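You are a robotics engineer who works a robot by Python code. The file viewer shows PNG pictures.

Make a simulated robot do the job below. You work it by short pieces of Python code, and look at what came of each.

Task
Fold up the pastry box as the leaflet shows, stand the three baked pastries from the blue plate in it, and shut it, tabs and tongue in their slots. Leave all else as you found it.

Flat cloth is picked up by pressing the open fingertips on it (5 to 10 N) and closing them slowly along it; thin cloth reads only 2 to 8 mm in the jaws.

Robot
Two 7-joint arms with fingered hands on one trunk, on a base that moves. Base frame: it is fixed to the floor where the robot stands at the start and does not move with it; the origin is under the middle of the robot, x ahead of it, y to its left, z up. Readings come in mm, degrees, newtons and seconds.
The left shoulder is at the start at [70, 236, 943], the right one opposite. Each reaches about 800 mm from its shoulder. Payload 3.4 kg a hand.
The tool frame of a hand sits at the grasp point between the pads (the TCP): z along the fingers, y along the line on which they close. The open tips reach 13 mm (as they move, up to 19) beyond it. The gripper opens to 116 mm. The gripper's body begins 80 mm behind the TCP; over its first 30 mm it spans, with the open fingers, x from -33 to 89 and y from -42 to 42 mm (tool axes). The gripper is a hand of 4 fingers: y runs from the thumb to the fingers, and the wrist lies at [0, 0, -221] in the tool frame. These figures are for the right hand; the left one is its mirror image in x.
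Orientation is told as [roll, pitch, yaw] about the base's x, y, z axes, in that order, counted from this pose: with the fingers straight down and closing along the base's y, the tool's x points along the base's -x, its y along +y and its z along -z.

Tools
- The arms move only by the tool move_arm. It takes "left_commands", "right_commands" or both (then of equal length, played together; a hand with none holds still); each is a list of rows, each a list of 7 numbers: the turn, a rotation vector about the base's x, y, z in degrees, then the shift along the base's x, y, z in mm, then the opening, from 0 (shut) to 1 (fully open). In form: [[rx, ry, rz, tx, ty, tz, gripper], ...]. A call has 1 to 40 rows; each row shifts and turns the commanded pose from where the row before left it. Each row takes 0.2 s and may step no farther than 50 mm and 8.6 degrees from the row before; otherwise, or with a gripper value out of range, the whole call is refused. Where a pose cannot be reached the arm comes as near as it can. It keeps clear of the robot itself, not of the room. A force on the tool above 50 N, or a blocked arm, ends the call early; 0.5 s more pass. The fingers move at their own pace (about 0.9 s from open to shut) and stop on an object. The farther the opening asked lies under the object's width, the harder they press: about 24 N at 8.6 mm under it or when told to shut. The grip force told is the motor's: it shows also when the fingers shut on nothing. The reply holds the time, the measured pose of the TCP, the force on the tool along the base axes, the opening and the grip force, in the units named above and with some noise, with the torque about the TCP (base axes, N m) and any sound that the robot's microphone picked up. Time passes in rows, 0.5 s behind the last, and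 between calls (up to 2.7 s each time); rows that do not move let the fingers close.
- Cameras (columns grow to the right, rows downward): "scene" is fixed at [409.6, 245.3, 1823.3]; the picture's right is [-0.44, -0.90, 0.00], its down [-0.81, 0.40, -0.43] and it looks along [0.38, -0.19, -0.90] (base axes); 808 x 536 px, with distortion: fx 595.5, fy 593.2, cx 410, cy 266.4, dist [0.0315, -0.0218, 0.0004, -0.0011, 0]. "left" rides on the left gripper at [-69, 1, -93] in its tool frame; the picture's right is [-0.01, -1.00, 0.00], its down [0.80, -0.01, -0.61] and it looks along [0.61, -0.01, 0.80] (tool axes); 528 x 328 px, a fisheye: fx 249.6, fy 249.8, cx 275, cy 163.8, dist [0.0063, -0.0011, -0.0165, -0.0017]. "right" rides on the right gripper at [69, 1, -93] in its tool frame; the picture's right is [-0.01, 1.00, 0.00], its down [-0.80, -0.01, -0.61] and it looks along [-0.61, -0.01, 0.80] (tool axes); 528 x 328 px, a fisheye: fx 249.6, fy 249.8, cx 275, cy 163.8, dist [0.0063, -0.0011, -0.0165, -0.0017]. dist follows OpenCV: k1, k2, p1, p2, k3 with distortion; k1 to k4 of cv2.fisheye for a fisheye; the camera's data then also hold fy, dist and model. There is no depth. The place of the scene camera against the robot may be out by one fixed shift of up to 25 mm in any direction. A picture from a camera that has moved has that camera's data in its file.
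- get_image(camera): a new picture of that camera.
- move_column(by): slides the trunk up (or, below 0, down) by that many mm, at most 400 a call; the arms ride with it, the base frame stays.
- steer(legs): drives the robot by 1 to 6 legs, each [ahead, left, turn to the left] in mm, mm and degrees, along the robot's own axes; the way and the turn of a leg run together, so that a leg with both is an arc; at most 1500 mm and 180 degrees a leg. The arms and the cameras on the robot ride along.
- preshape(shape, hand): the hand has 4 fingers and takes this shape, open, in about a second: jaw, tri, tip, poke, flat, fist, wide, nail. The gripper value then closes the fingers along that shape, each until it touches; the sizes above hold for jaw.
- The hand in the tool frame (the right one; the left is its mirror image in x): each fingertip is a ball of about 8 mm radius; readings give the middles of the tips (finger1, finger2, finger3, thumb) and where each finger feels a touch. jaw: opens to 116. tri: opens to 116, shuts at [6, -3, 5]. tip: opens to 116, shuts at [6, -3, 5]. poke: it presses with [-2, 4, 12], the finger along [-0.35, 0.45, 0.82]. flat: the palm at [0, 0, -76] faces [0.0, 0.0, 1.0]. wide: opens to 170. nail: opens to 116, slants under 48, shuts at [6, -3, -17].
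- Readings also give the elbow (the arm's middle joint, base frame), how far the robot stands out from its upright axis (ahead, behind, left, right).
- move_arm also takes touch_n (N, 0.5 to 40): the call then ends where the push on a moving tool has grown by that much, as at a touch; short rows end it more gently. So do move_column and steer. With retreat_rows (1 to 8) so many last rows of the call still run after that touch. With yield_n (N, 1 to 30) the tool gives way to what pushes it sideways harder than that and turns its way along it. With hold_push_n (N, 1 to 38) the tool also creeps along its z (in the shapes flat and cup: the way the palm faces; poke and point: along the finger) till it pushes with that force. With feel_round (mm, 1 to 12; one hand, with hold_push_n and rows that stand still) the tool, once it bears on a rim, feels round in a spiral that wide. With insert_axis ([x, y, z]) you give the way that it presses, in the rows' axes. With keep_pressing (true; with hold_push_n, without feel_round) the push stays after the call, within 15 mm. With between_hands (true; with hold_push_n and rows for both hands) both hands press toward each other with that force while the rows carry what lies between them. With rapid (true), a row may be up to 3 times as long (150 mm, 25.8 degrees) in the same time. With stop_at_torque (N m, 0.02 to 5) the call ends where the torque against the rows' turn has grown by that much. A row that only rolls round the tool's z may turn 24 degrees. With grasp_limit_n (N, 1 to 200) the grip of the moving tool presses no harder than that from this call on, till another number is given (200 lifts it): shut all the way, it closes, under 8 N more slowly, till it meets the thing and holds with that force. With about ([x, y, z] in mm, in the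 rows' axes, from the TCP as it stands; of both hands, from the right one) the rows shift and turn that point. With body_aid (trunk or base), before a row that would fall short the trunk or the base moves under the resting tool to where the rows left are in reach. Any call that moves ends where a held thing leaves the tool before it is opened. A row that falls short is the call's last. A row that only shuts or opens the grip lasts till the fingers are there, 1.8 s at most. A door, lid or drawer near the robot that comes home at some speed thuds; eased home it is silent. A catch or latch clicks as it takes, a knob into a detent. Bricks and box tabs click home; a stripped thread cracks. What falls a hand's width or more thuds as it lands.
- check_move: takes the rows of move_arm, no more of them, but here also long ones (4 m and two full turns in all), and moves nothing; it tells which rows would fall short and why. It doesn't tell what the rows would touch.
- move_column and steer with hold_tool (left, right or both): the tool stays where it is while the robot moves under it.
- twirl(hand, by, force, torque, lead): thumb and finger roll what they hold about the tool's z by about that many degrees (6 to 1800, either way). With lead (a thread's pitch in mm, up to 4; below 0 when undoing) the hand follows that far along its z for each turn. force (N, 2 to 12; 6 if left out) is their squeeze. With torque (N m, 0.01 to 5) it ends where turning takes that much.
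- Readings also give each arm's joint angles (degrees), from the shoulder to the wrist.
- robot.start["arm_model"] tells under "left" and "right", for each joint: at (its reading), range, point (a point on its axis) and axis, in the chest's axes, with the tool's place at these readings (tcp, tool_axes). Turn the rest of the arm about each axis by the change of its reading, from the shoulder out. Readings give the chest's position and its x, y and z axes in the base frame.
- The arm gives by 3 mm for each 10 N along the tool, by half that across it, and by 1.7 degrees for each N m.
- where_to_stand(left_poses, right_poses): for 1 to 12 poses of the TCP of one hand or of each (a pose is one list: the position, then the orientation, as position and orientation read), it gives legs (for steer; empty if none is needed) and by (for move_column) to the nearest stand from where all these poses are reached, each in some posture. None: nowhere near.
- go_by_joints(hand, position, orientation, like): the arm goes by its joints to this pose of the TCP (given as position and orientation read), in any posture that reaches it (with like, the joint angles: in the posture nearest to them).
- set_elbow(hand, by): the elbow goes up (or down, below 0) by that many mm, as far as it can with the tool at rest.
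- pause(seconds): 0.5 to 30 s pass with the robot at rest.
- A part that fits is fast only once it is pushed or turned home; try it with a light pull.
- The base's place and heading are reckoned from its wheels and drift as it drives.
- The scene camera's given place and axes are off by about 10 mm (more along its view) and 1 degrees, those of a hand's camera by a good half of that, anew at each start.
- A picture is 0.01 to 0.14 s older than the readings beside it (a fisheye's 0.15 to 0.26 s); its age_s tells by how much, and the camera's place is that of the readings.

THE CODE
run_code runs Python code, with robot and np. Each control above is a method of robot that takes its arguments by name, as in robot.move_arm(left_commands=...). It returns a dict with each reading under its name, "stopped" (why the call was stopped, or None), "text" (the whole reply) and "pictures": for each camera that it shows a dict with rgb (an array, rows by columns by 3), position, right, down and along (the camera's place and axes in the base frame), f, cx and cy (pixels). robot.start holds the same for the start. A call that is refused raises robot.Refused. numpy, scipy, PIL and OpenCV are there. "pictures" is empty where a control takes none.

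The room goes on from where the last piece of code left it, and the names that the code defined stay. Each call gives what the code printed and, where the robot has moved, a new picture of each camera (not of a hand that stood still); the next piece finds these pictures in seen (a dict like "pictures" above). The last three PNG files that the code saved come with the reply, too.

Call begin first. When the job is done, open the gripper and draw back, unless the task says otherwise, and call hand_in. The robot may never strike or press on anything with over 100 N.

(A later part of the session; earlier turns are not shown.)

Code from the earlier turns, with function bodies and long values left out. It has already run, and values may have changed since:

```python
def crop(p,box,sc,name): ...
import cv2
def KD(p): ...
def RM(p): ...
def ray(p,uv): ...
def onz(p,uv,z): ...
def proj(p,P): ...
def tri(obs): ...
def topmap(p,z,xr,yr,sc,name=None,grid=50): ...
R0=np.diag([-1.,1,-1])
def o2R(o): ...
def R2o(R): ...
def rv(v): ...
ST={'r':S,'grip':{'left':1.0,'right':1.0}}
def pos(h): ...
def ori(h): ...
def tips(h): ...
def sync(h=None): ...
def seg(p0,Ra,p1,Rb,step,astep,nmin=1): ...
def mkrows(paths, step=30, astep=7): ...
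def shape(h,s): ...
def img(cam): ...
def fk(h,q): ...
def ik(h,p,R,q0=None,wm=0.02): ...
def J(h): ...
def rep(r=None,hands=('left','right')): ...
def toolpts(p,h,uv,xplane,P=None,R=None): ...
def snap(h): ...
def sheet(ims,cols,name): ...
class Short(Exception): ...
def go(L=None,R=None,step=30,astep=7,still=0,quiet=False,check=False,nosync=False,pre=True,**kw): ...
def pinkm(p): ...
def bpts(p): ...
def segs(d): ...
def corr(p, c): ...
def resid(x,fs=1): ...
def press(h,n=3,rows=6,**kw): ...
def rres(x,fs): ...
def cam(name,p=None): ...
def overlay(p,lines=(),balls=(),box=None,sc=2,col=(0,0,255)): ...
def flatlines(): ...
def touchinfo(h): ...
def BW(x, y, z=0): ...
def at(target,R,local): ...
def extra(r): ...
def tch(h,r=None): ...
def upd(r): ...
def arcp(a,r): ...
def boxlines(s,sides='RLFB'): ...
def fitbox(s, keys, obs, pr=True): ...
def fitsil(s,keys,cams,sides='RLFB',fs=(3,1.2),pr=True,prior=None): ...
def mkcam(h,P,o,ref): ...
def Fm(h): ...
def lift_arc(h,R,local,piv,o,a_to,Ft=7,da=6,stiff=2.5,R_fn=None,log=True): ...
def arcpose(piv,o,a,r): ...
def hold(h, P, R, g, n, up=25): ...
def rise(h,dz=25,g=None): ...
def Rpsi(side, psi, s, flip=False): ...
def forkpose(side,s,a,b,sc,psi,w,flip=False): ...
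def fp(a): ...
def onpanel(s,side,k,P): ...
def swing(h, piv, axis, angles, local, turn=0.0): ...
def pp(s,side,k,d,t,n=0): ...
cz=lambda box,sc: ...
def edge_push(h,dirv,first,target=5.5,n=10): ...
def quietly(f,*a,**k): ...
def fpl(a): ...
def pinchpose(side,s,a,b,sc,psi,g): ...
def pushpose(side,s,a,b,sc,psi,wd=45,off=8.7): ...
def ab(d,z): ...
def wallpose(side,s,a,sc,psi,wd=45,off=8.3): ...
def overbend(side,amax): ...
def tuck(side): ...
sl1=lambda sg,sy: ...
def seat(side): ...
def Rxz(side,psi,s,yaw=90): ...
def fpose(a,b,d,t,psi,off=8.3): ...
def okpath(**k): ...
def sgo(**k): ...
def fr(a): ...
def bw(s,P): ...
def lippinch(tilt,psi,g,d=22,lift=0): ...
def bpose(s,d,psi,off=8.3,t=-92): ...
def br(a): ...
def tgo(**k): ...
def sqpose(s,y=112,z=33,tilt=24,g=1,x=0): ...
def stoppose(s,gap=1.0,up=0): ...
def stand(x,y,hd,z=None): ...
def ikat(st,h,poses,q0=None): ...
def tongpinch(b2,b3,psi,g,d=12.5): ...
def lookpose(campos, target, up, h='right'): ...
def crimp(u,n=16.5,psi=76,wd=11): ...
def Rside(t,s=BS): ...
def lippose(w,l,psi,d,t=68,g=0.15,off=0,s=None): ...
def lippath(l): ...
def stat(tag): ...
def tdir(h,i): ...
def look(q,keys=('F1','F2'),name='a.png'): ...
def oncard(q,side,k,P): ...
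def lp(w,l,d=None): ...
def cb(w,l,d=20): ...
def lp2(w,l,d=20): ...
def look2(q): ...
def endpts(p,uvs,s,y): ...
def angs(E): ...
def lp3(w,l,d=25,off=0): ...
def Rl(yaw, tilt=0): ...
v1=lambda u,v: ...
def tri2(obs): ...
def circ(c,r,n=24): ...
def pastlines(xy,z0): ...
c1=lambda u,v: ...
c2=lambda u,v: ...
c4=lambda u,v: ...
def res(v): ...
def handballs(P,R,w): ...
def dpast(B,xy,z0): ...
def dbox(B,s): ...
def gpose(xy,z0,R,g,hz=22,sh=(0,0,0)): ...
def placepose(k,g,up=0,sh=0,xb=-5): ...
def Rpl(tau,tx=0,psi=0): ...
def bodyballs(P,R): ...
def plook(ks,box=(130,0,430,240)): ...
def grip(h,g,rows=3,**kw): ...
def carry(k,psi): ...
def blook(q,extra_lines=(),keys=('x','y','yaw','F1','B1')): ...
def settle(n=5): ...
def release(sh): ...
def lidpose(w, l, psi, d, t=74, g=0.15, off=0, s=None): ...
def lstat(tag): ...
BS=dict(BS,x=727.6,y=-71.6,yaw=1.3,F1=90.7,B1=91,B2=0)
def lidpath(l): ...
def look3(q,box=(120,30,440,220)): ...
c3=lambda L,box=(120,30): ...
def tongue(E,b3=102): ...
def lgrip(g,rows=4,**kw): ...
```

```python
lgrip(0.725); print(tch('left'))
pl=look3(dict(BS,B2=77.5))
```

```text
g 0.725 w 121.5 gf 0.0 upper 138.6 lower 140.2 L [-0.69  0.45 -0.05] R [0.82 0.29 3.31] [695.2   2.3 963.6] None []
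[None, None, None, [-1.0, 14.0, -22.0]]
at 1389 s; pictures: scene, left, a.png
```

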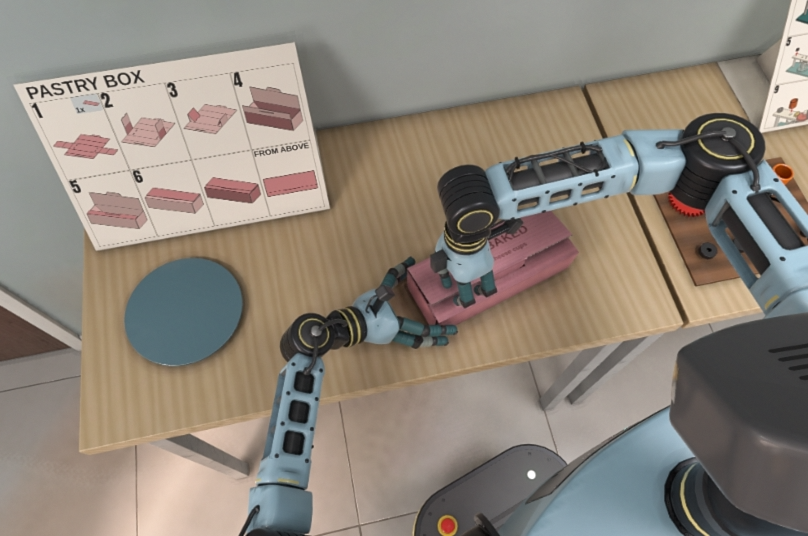

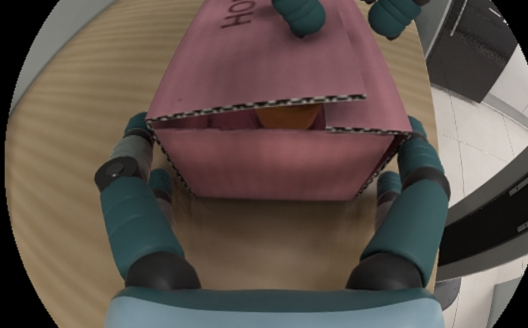

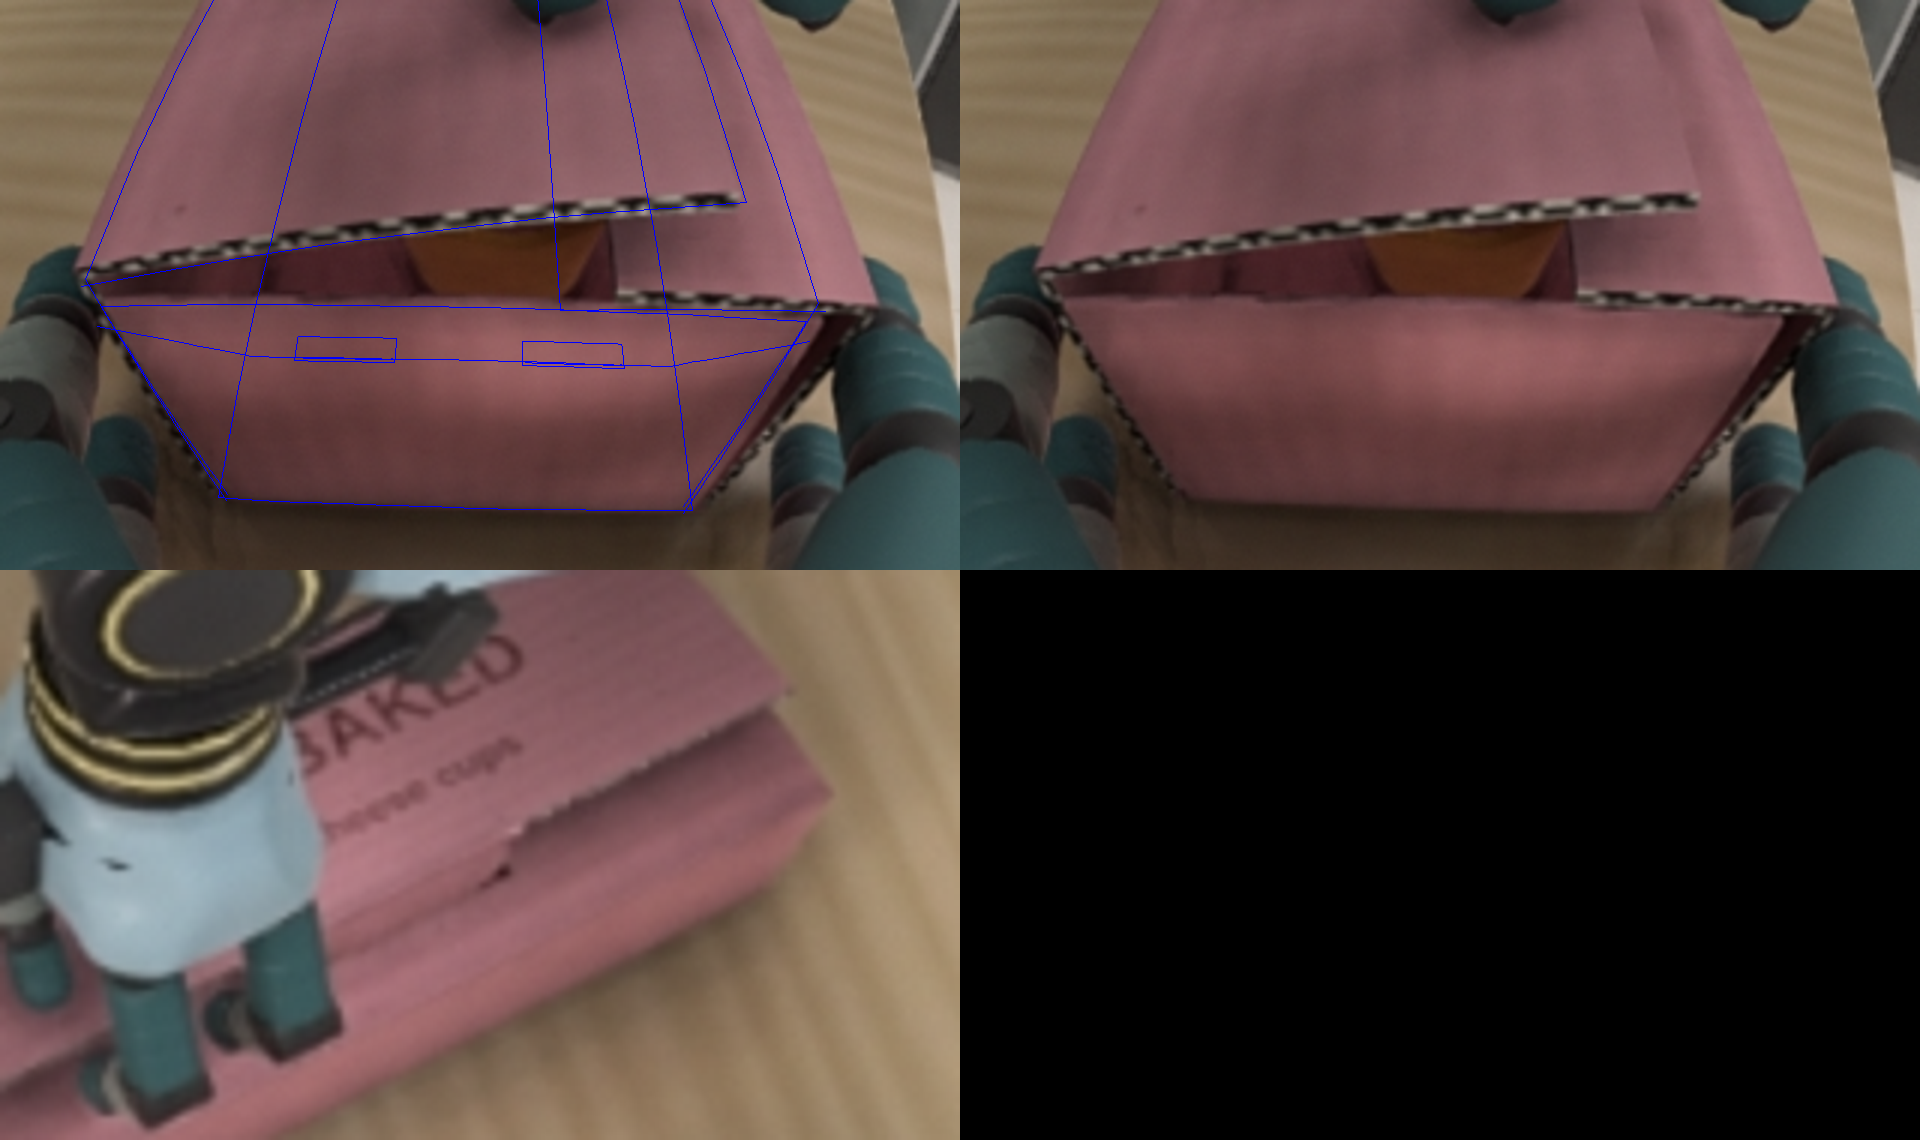

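```python
for l in (81,83.5,86,88):
    r=go(R=lidpose(90.5,l,84,63),step=2,still=3,quiet=True); stat(l)
    if np.linalg.norm(Fm('right'))>9: break
pl=look3(dict(BS,B2=l-1,F1=87))
```

```text
81 [698.3   1.3 961. ] F [-0.07  0.15  1.81] [None, None, [-0.1, -0.1, -0.99], None] | L [-0.95  0.49  0.04] [0.0, -0.03, -0.04] 123.8
83.5 [698.6   2.8 957.7] F [ 0.61 -0.35  2.38] [None, None, [-0.02, 0.09, -1.0], [0.09, 0.19, -0.98]] | L [-0.63  0.34  0.09] [0.03, -0.03, -0.01] 124.5
86 [695.5   0.8 956.2] F [1.05 0.84 2.73] [None, None, [0.11, 0.0, -0.99], None] | L [-0.48  0.42  0.45] [-0.03, 0.02, -0.01] 121.2
  >> ['heard: click, click']
88 [695.5   1.1 954.9] F [ 0.83 -0.53  4.32] [None, None, None, [0.21, 0.11, -0.97]] | L [-0.36 -0.07 -0.07] [0.01, 0.04, 0.03] 123.1
at 1395 s; pictures: scene, right, a.png
```

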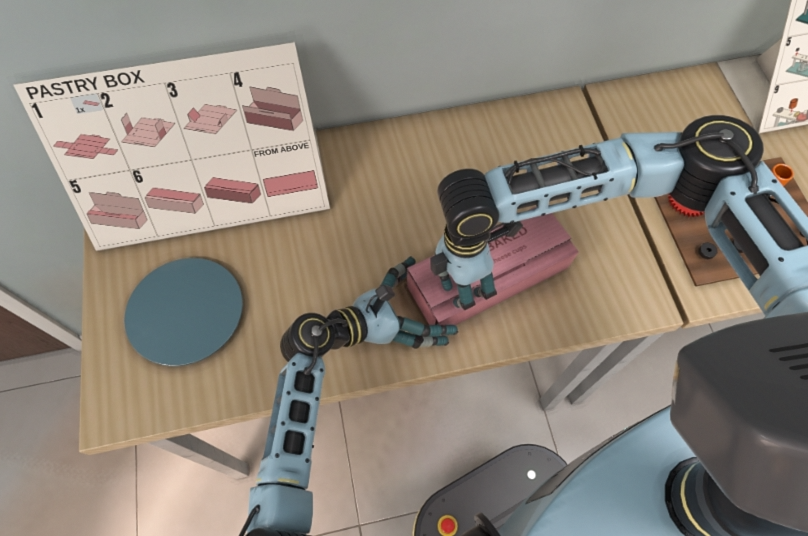

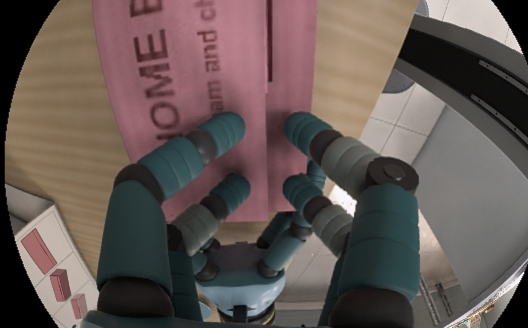

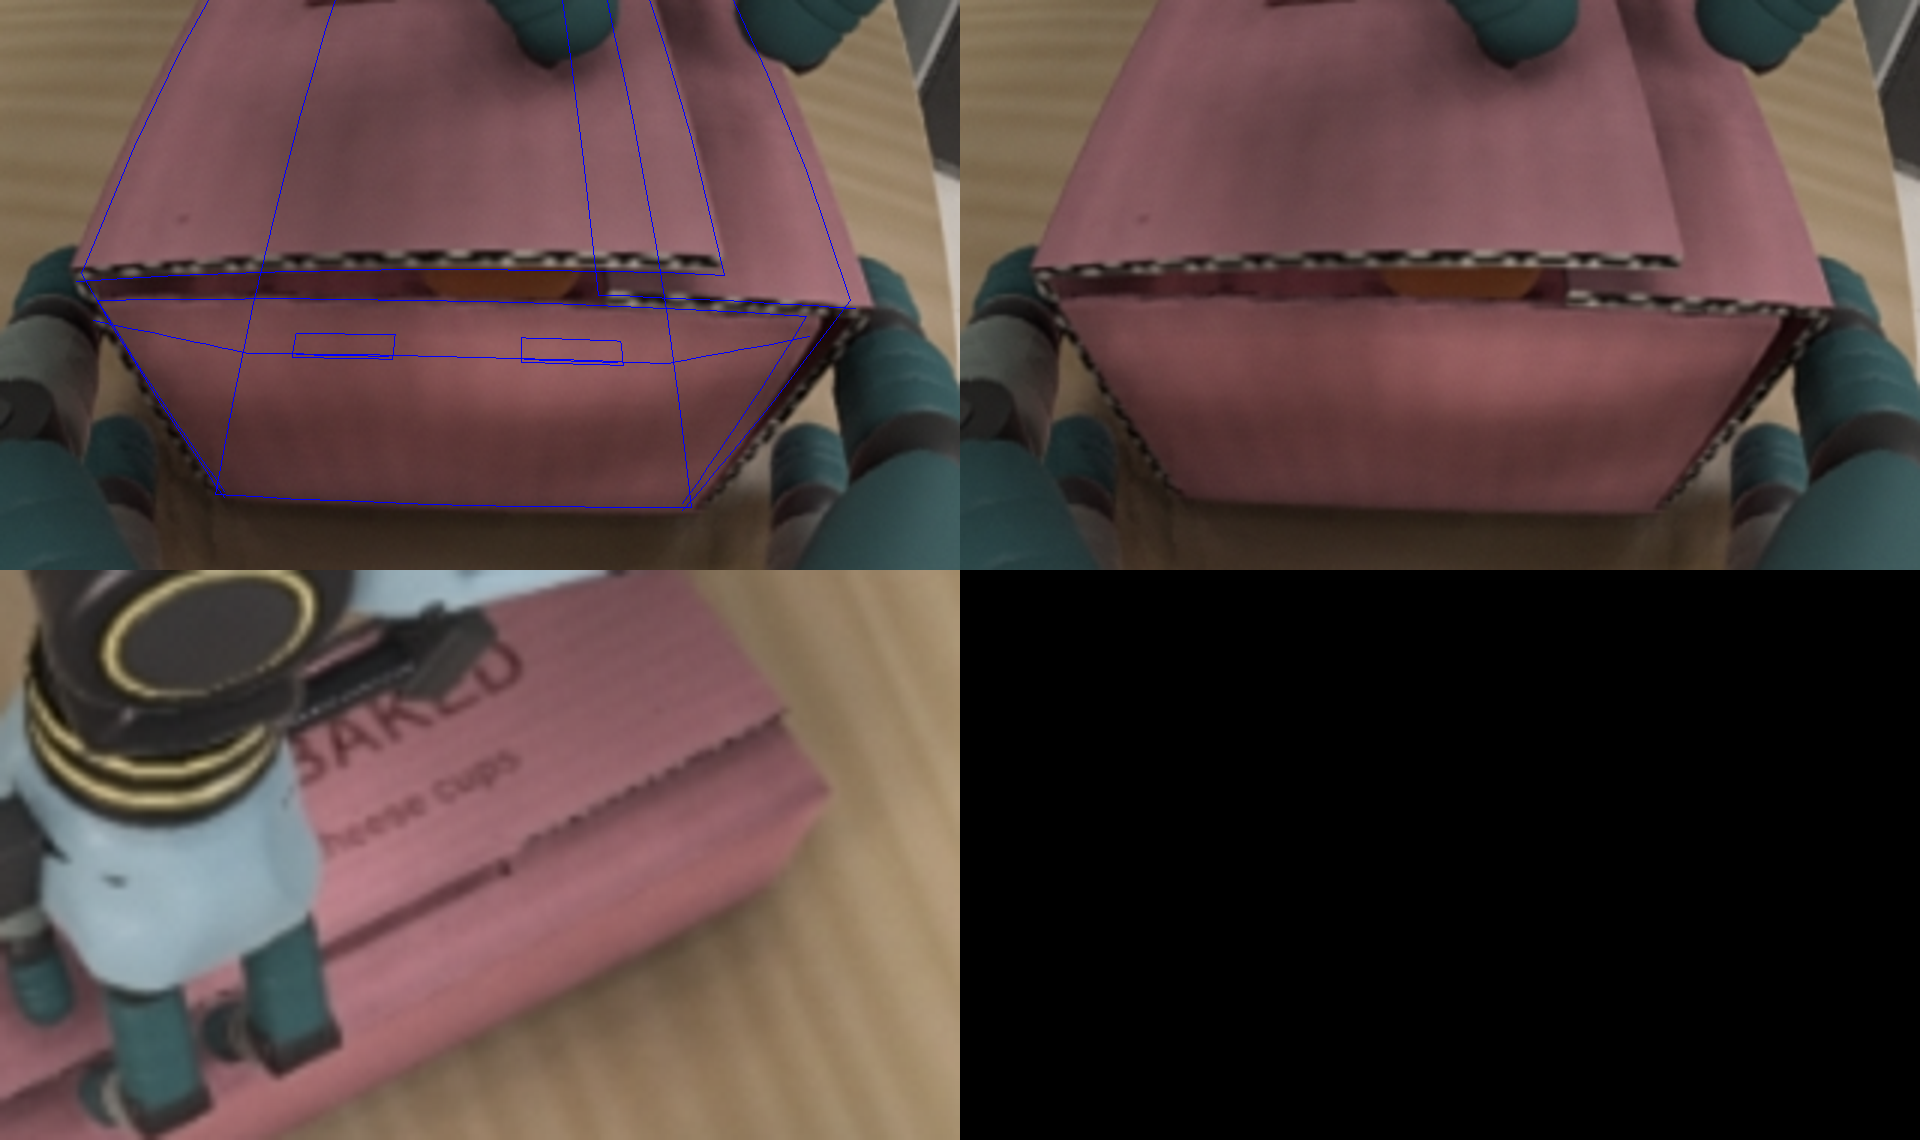

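```python
for l in (90,91.5,93):
    r=go(R=lidpose(90.5,l,84,63),step=1.5,still=3,quiet=True); stat(l)
    if np.linalg.norm(Fm('right'))>7.5: break
pl=look3(dict(BS,B2=l-1.5,F1=87))
```

```text
! off right [1.4 0.2 2.8] 0.4
90 [697.    1.9 954.5] F [ 0.13 -2.18  9.21] [None, None, [-0.1, -0.01, -0.99], [0.13, 0.23, -0.96]] | L [ 0.26 -0.2   0.07] [0.01, -0.04, 0.01] 123.5
at 1397 s; pictures: scene, a.png
```

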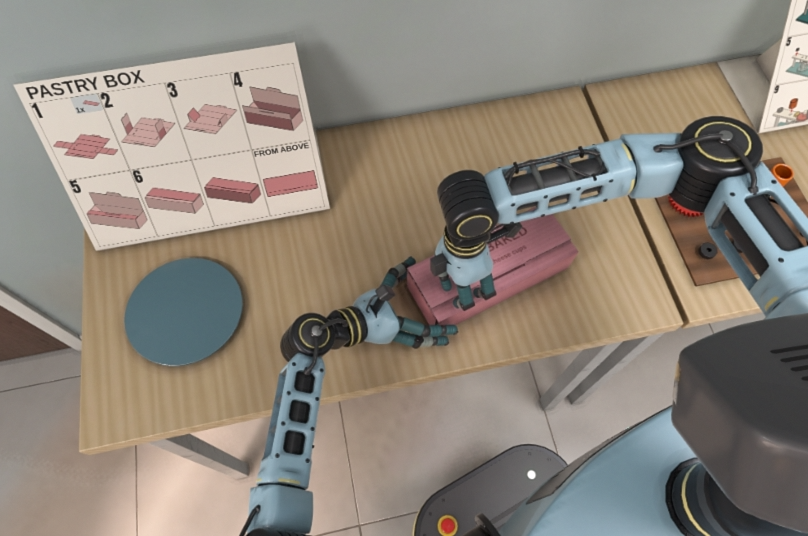

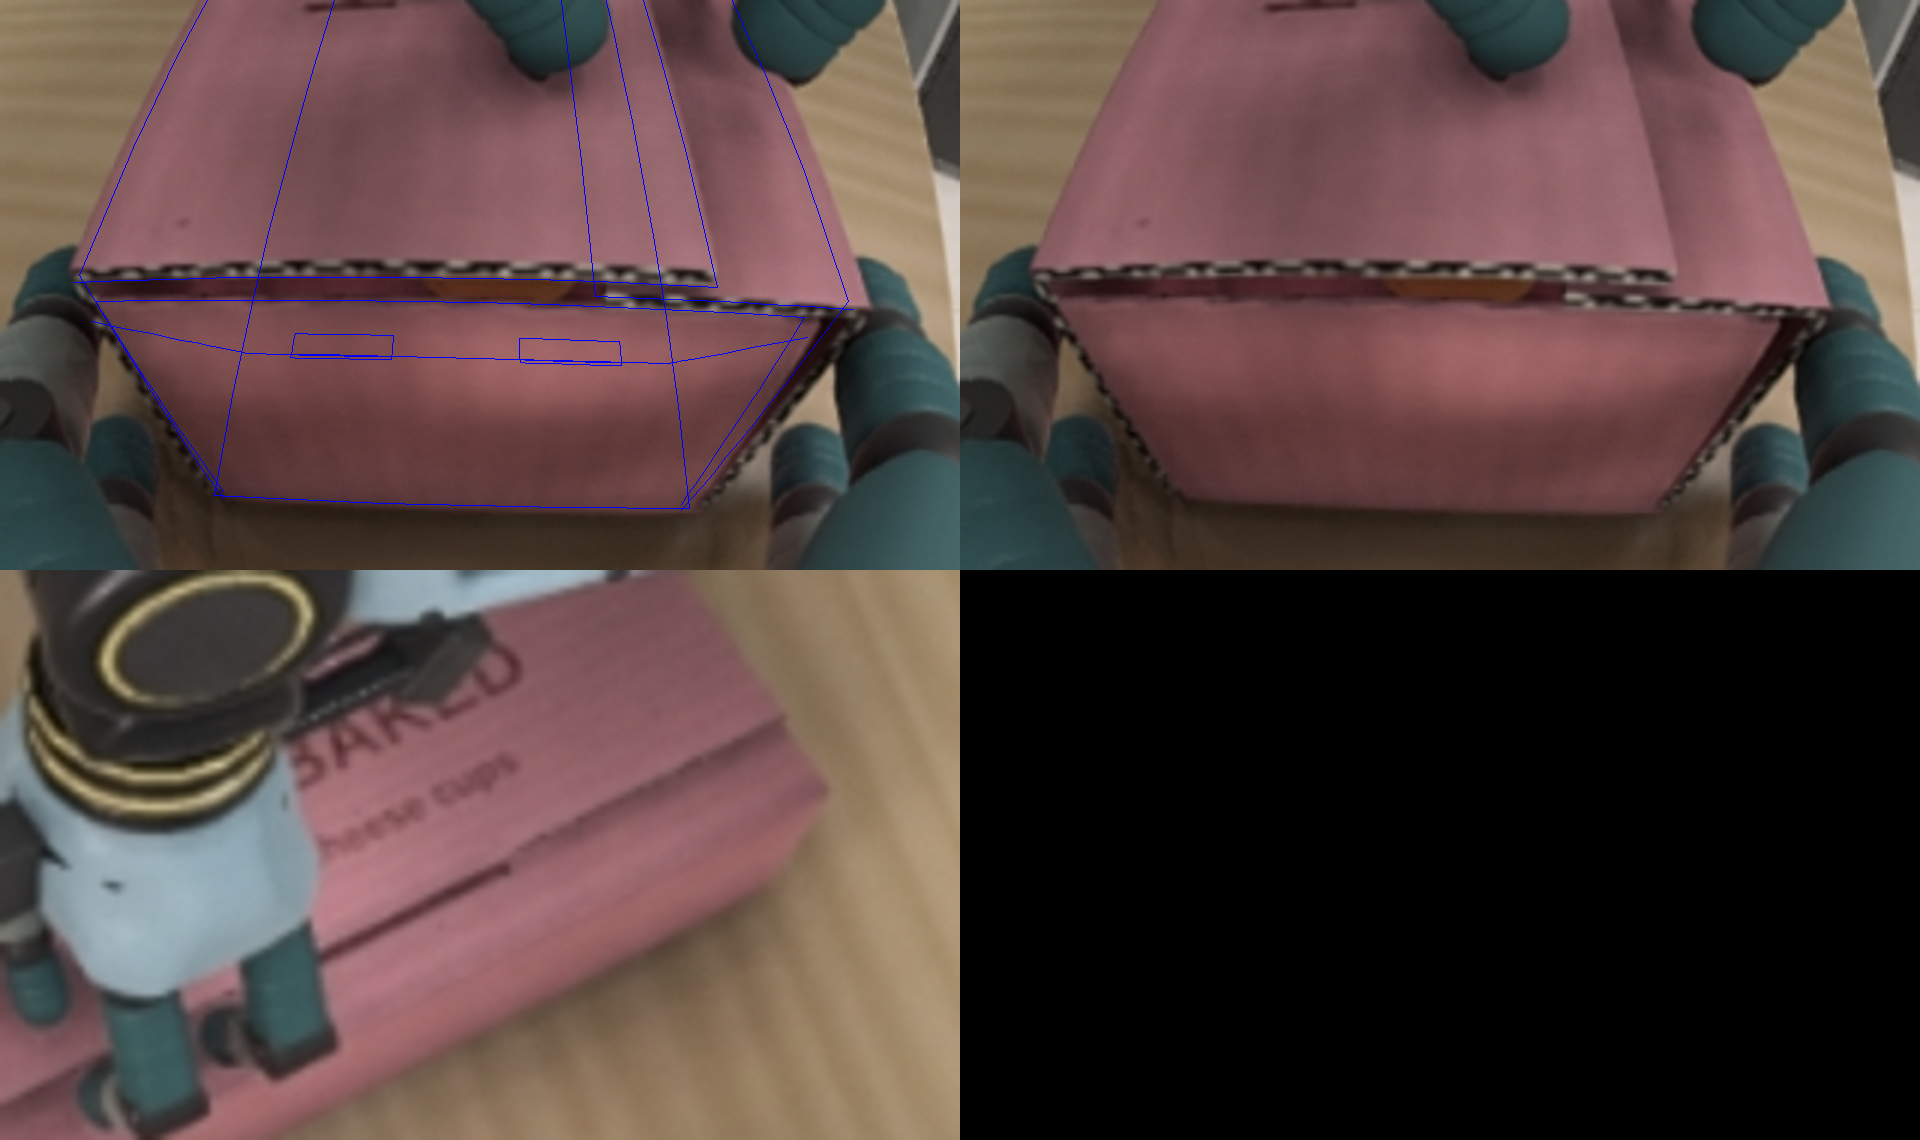

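```python
for i in range(5):
    r=upd(robot.move_arm(right_commands=[[0,0,0,0,0,1.6,0.15]]+[[0]*6+[0.15]]*4)); sync('right'); stat(i); e=extra(r)
    if e: print(e)
pl=look3(dict(BS,B2=90,F1=87))
```

```text
0 [697.1   1.9 954.6] F [ 0.54 -0.28  5.27] [None, None, [0.01, 0.0, -1.0], [0.11, 0.21, -0.97]] | L [-0.04 -0.15  0.04] [0.0, 0.0, 0.0] 123.5
1 [696.6   1.9 954.4] F [0.49 0.15 2.08] [None, None, None, [0.0, 0.11, -0.99]] | L [-0.31 -0.07  0.1 ] [0.0, 0.0, 0.01] 123.5
2 [696.6   2.8 954.5] F [-0.41  0.17 -0.18] [None, None, None, None] | L [-0.37  0.22 -0.05] [-0.01, 0.03, -0.01] 123.5
3 [695.9   2.1 956.3] F [ 0.08  0.31 -0.17] [None, None, None, None] | L [-0.18  0.05  0.08] [0.01, 0.02, 0.0] 123.5
4 [696.5   3.5 957.3] F [ 0.11 -0.02  0.36] [None, None, None, None] | L [-0.11  0.22  0.09] [-0.02, -0.01, 0.0] 123.5
at 1404 s; pictures: scene, right, a.png
```

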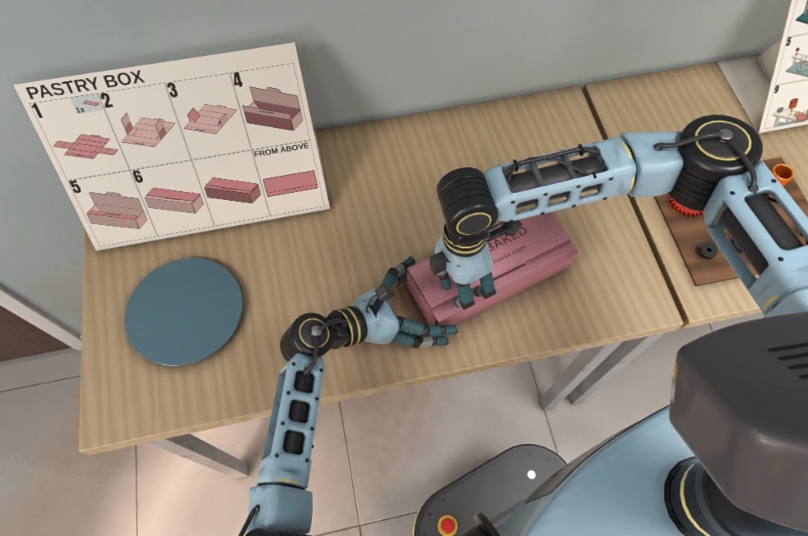

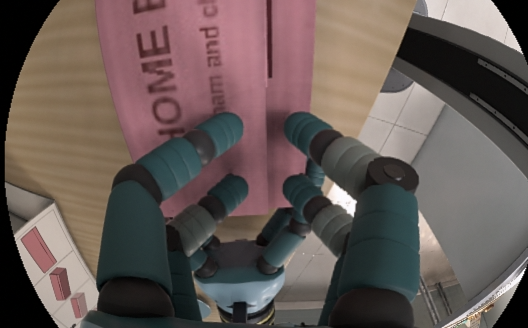

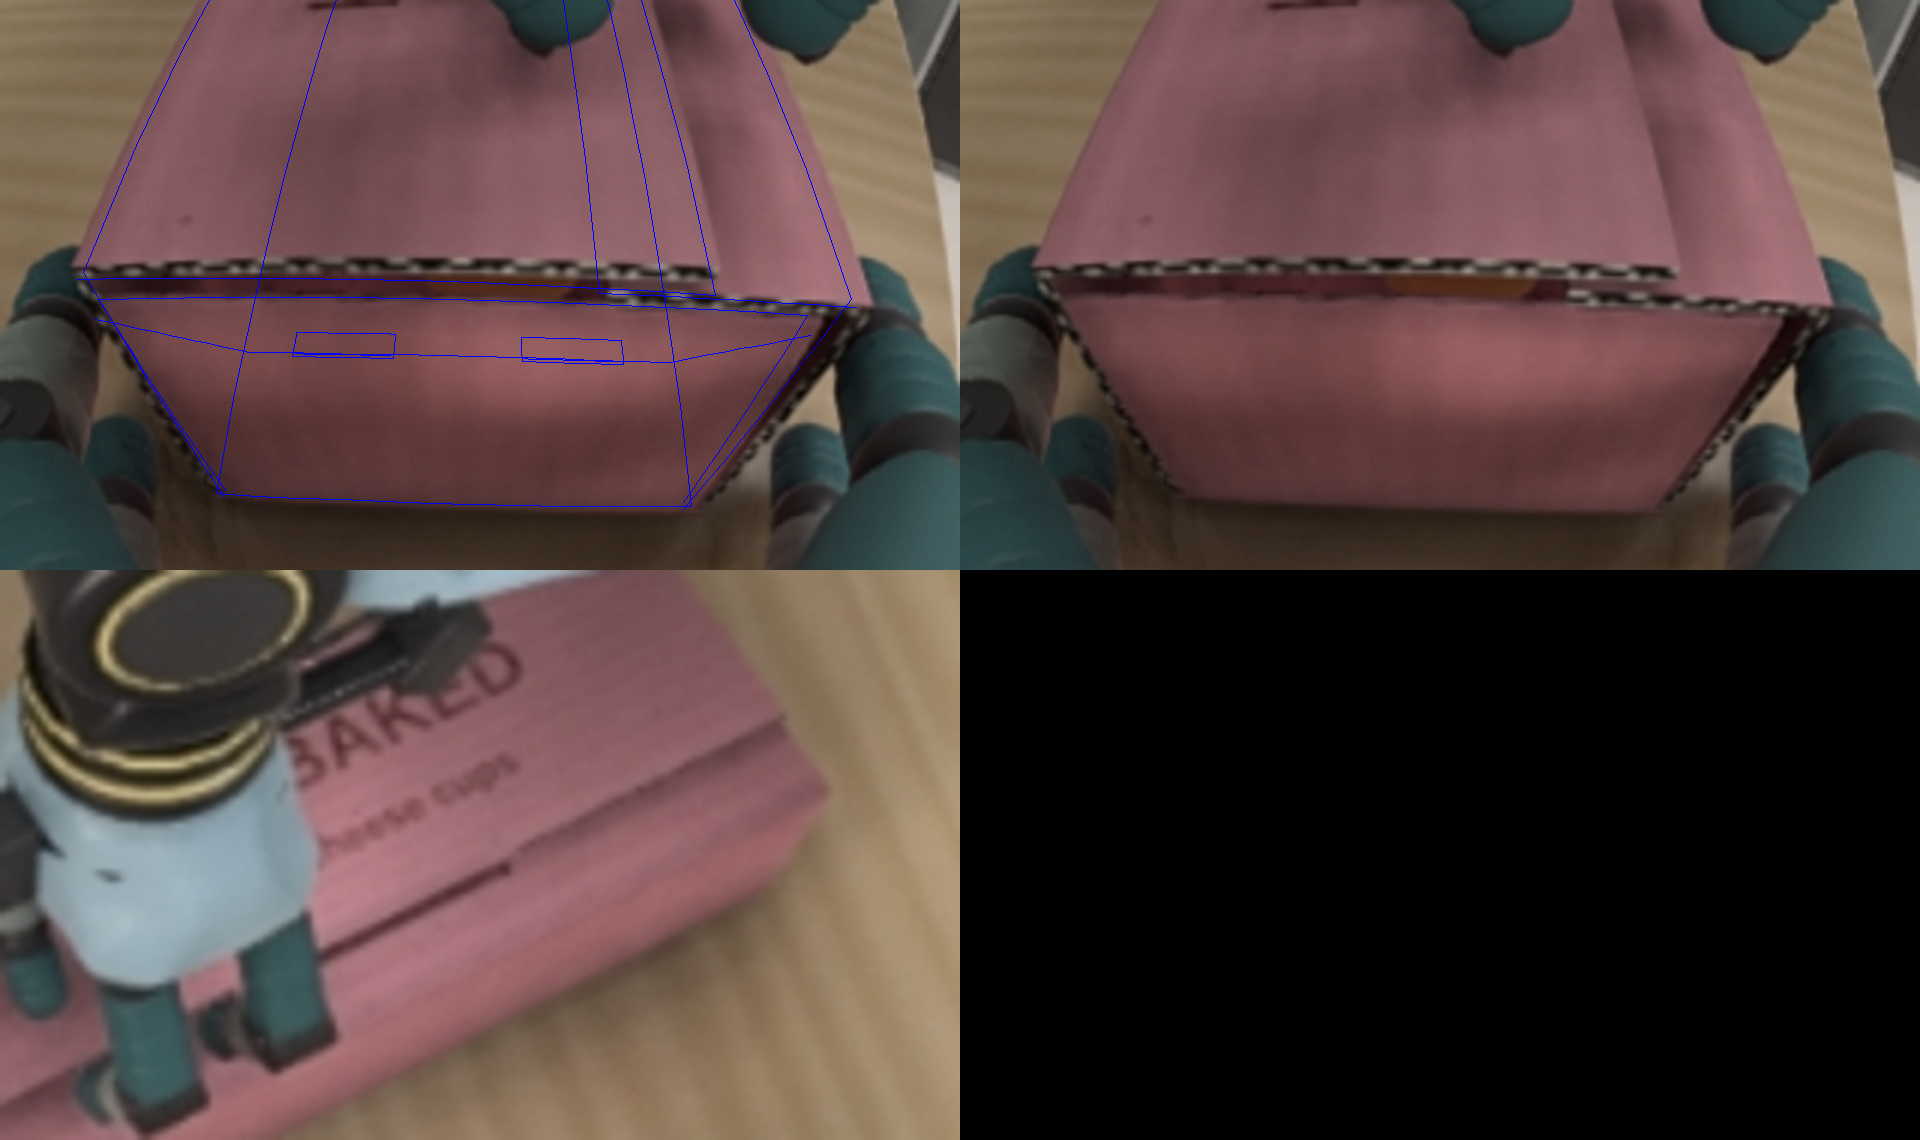

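```python
lgrip(0.85); print(tch('left'))
ims=[];ref=None
def shift(a,b,box):
    A=cv2.cvtColor(np.asarray(a['rgb']).astype(np.uint8),cv2.COLOR_RGB2GRAY).astype(np.float32); B=cv2.cvtColor(np.asarray(b['rgb']).astype(np.uint8),cv2.COLOR_RGB2GRAY).astype(np.float32)
    x0,y0,x1,y1=box; k=8; up=lambda I:cv2.resize(I,None,fx=k,fy=k,interpolation=cv2.INTER_CUBIC)
    m=cv2.matchTemplate(up(B[y0-6:y1+6,x0-6:x1+6]),up(A[y0:y1,x0:x1]),cv2.TM_CCOEFF_NORMED); _,c,_,l=cv2.minMaxLoc(m); return (round(l[0]/k-6,2),round(l[1]/k-6,2))
BOXES=dict(lid=(335,115,366,125),lip=(385,125,412,140),base=(335,190,365,205))
for i in range(4):
    r=upd(robot.pause(seconds=0.5 if i==0 else 20)); p=img('left'); p=dict(p); ref=ref or p
    print(r['t'],{k:shift(ref,p,b) for k,b in BOXES.items()},tch('right'),extra(r)); ims.append(overlay(p,[],box=(270,90,430,160),sc=5))
sheet(ims,2,'a.png')
```

```text
g 0.85 w 143.0 gf 0.1 upper 159.8 lower 160.1 L [ 0.11  0.05 -0.06] R [-0.12 -0.12  0.12] [696.5   3.5 957.2] None []
None
1405.8 {'lid': (0.0, 0.0), 'lip': (0.0, 0.0), 'base': (0.0, 0.0)} None []
1425.8 {'lid': (0.0, 0.0), 'lip': (0.0, 0.0), 'base': (0.0, 0.0)} None []
1445.8 {'lid': (0.0, 0.0), 'lip': (0.0, 0.0), 'base': (0.0, 0.0)} None []
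1465.8 {'lid': (0.0, 0.0), 'lip': (0.0, 0.0), 'base': (0.0, 0.0)} None []
at 1466 s; pictures: scene, left, a.png
```

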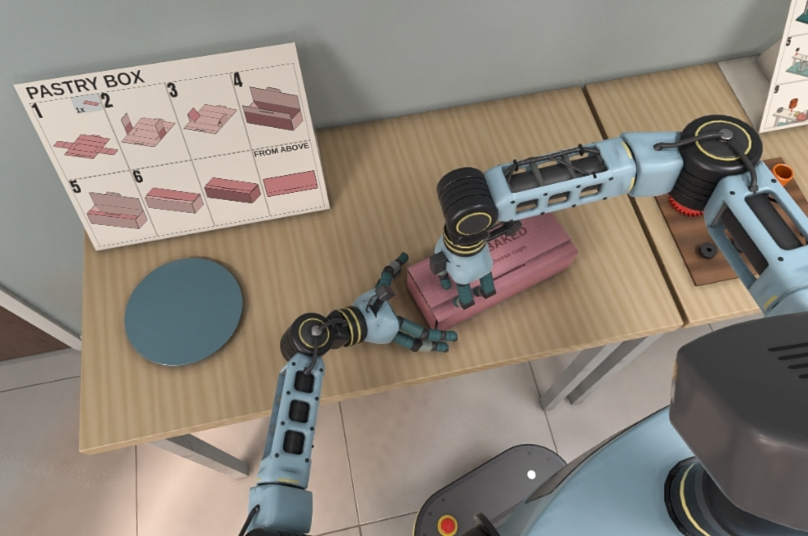

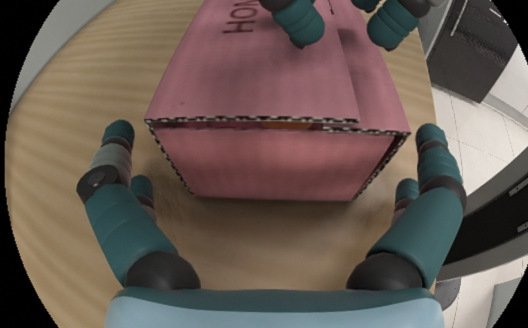

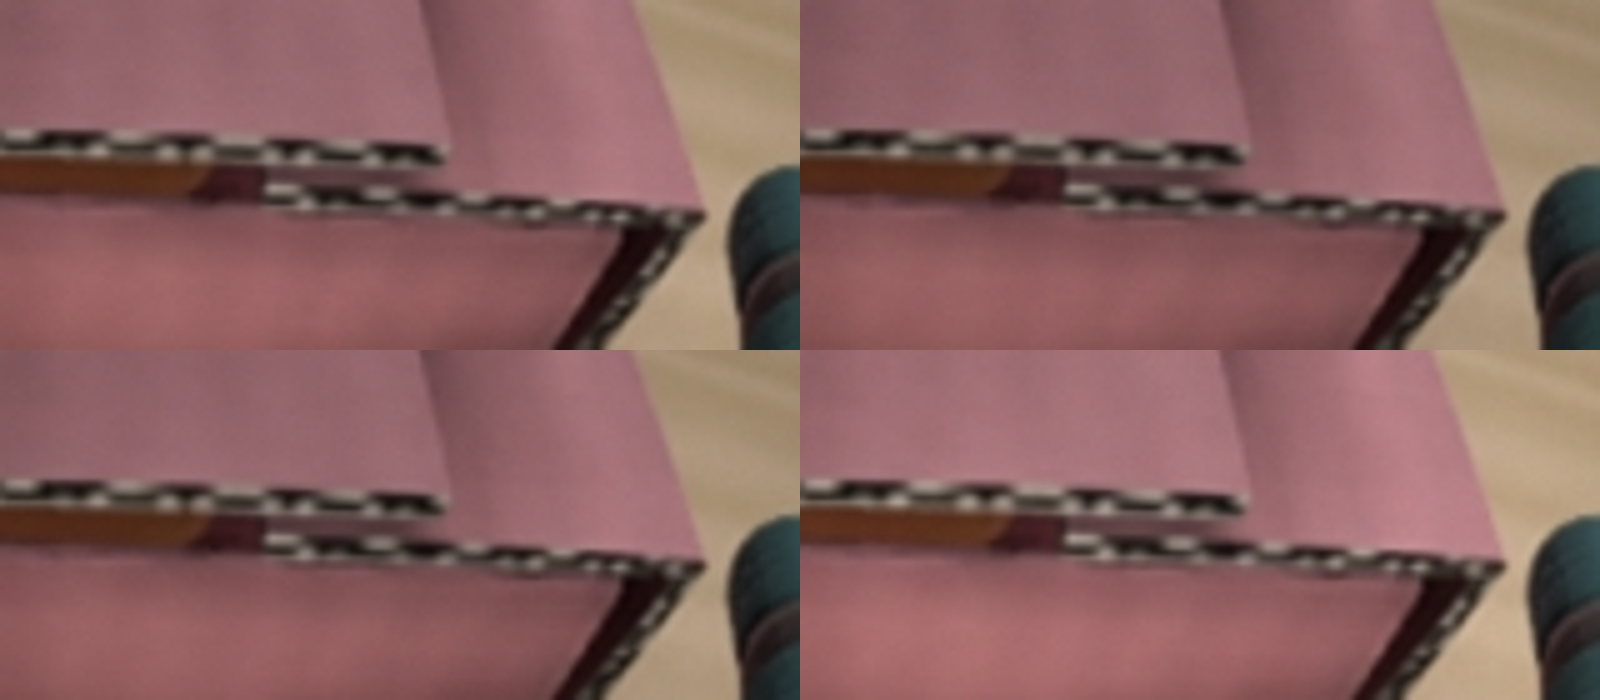

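```python
go(R=(pos('right')+[0,0,45],None,None),step=10,quiet=True)
S1=dict(BS,x=727.0)
tgo(L=[sqpose(S1,120,32,g=0.95,x=-2),sqpose(S1,160,34,g=0.95,x=-2)],step=6,quiet=True); lstat('out')
sgo(R=[(np.array([715,-150,1015.]),Rside(10),0.6),(np.array([728,-255,985.]),Rside(30),1.0),(np.array([728,-255,940.]),Rside(40),1.0)],quiet=True)
pl=cam('left',snap('left')); pr_=cam('right',img('right')); ps=cam('scene',img('scene'))
q=dict(BS,F1=86,F2=93.5,B1=90.5,B2=89,x=726.8,y=-71.5)
sheet([overlay(pl,boxlines(q),box=(140,0,440,190),sc=3),overlay(pl,[],box=(140,0,440,190),sc=3),overlay(pr_,boxlines(q),box=(120,20,420,210),sc=3),overlay(pr_,[],box=(120,20,420,210),sc=3)],2,'a.png')
```

```text
out [722.   90.4 898. ] F [ 0.4  0.8 -0.4] w 161.3 0.0 [] | R [-0.2  0.2  0. ]
at 1474 s; pictures: scene, right, left, a.png
```

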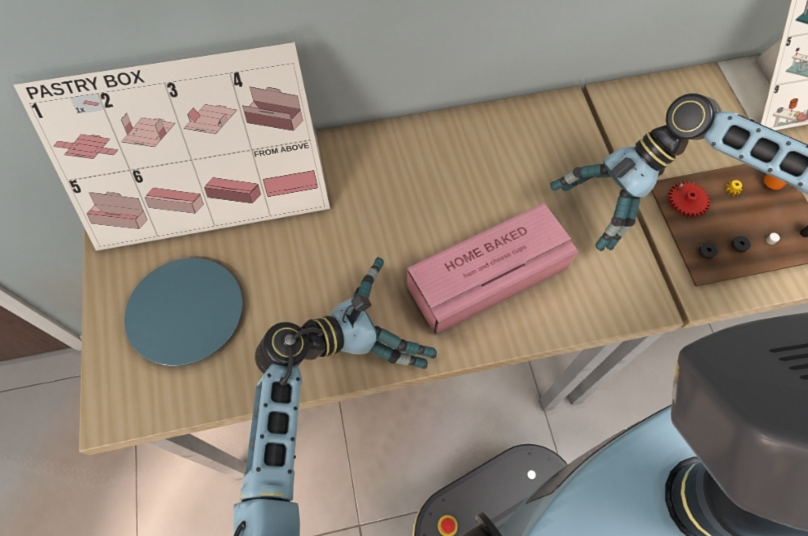

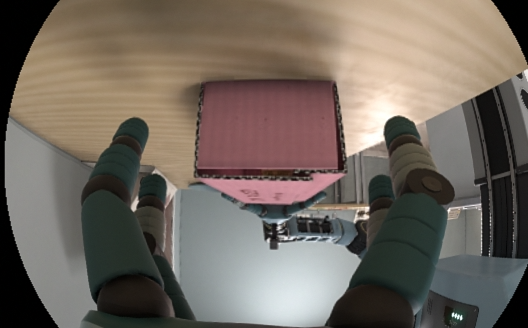

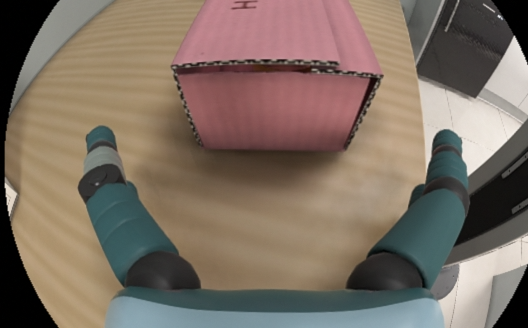

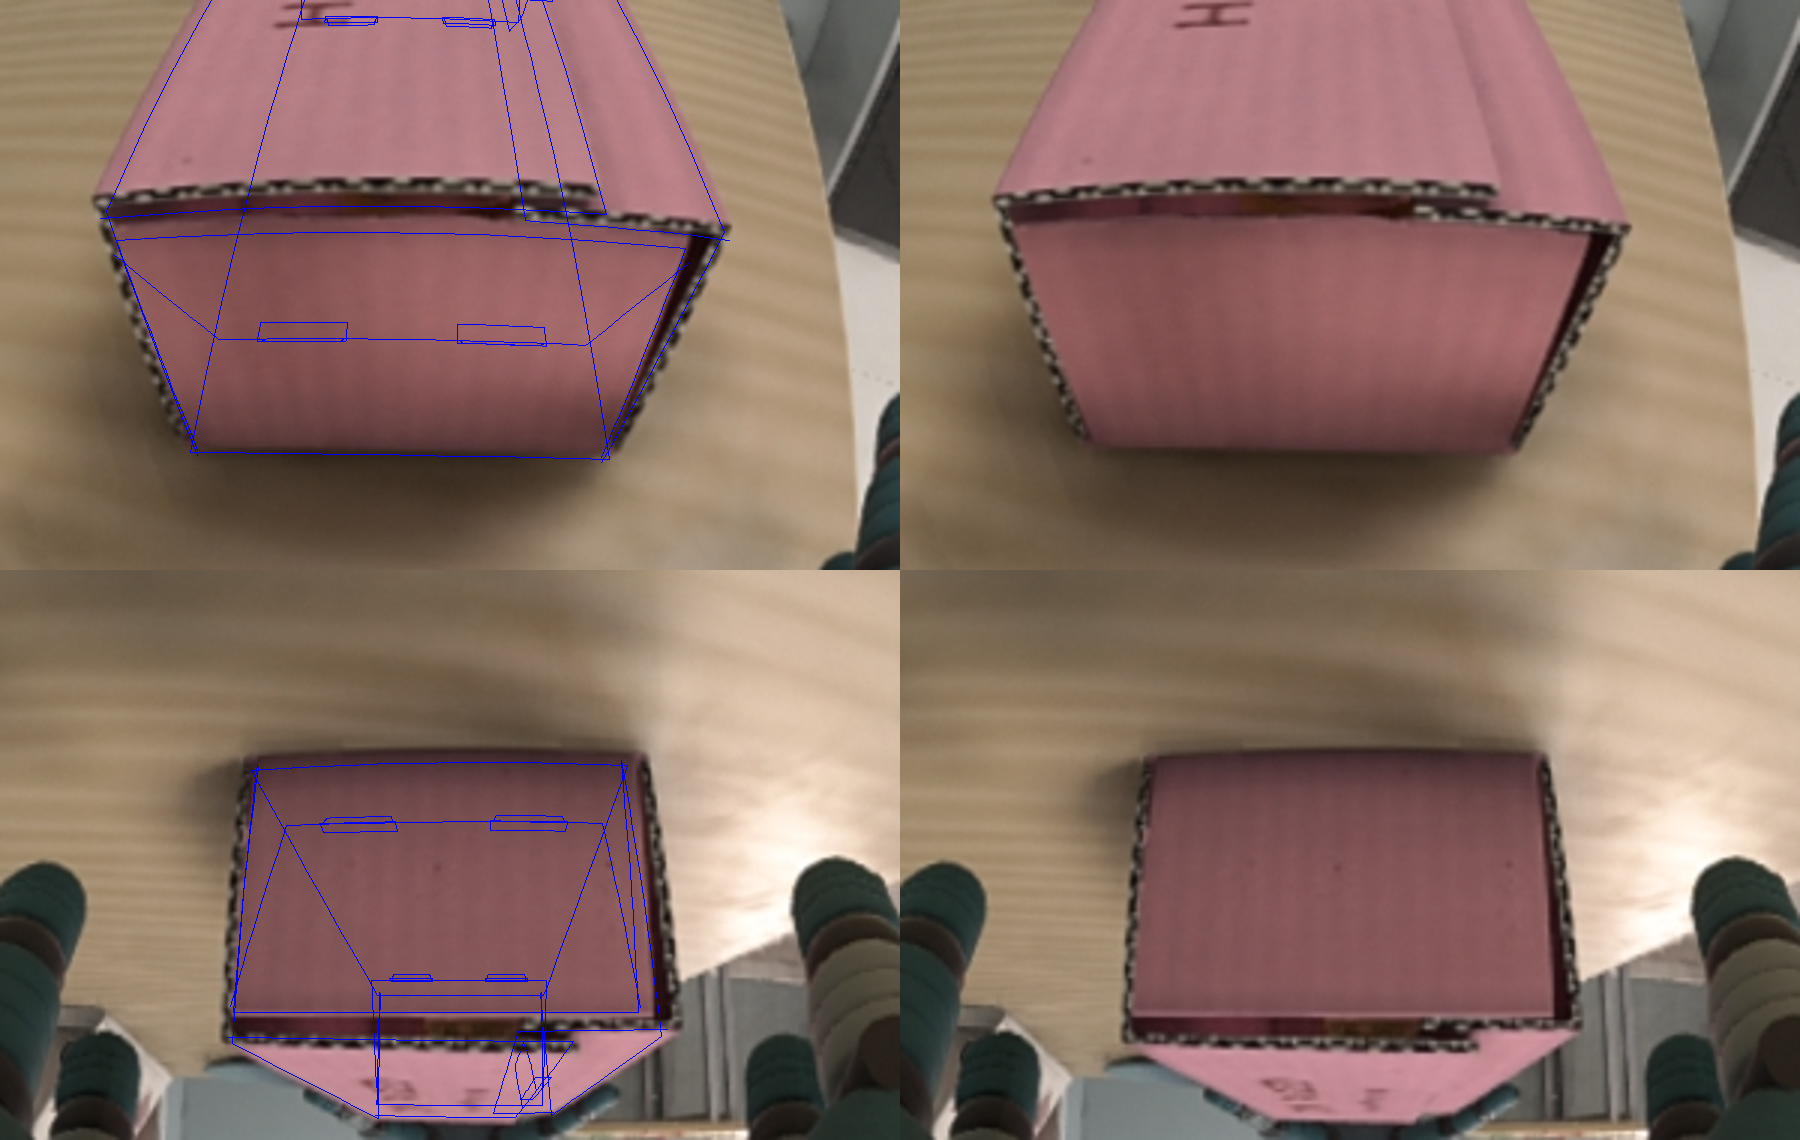

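```python
BS=fitsil(q,['x','y','yaw','F1','B1'],[pl,pr_]); BS.update(y=-73.5)
cl=bw(BS,[-10,133.5,0]); cr=bw(BS,[10,-133.5,0]); Rz=rv([0,0,BS['yaw']])
sgo(L=[sqpose(BS,180,62,24),sqpose(BS,185,125,45),(np.array([735,150,1010.]),rv([-20,0,0])@rv([0,0,-55])@R0,1.0),(np.array([cl[0],cl[1],985.]),Rz@rv([0,-5,0])@R0,1.0)],quiet=True)
pl=cam('left',snap('left'))
sgo(L=(np.array([720,190,1030.]),Rz@rv([0,-10,0])@R0,1.0),quiet=True)
sgo(R=[(np.array([728,-265,1000.]),Rside(25),1.0),(np.array([735,-240,1005.]),rv([0,0,45])@R0,1.0),(np.array([cr[0],cr[1],980.]),Rz@R0,1.0)],quiet=True)
pr_=cam('right',snap('right'))
print([round(float(((p['position']-bw(BS,[0,0,0]))@Rz)[1]),1) for p in (pl,pr_)])
sheet([overlay(pl,[],box=(215,20,335,240),sc=4),overlay(pr_,[],box=(215,20,335,240),sc=4)],2,'a.png')
```

```text
{'x': 726.2, 'y': -76.0, 'yaw': 0.6, 'F1': 86.0, 'B1': 88.4} med 0.84
[132.7, -124.9]
at 1486 s; pictures: scene, right, left, a.png
```

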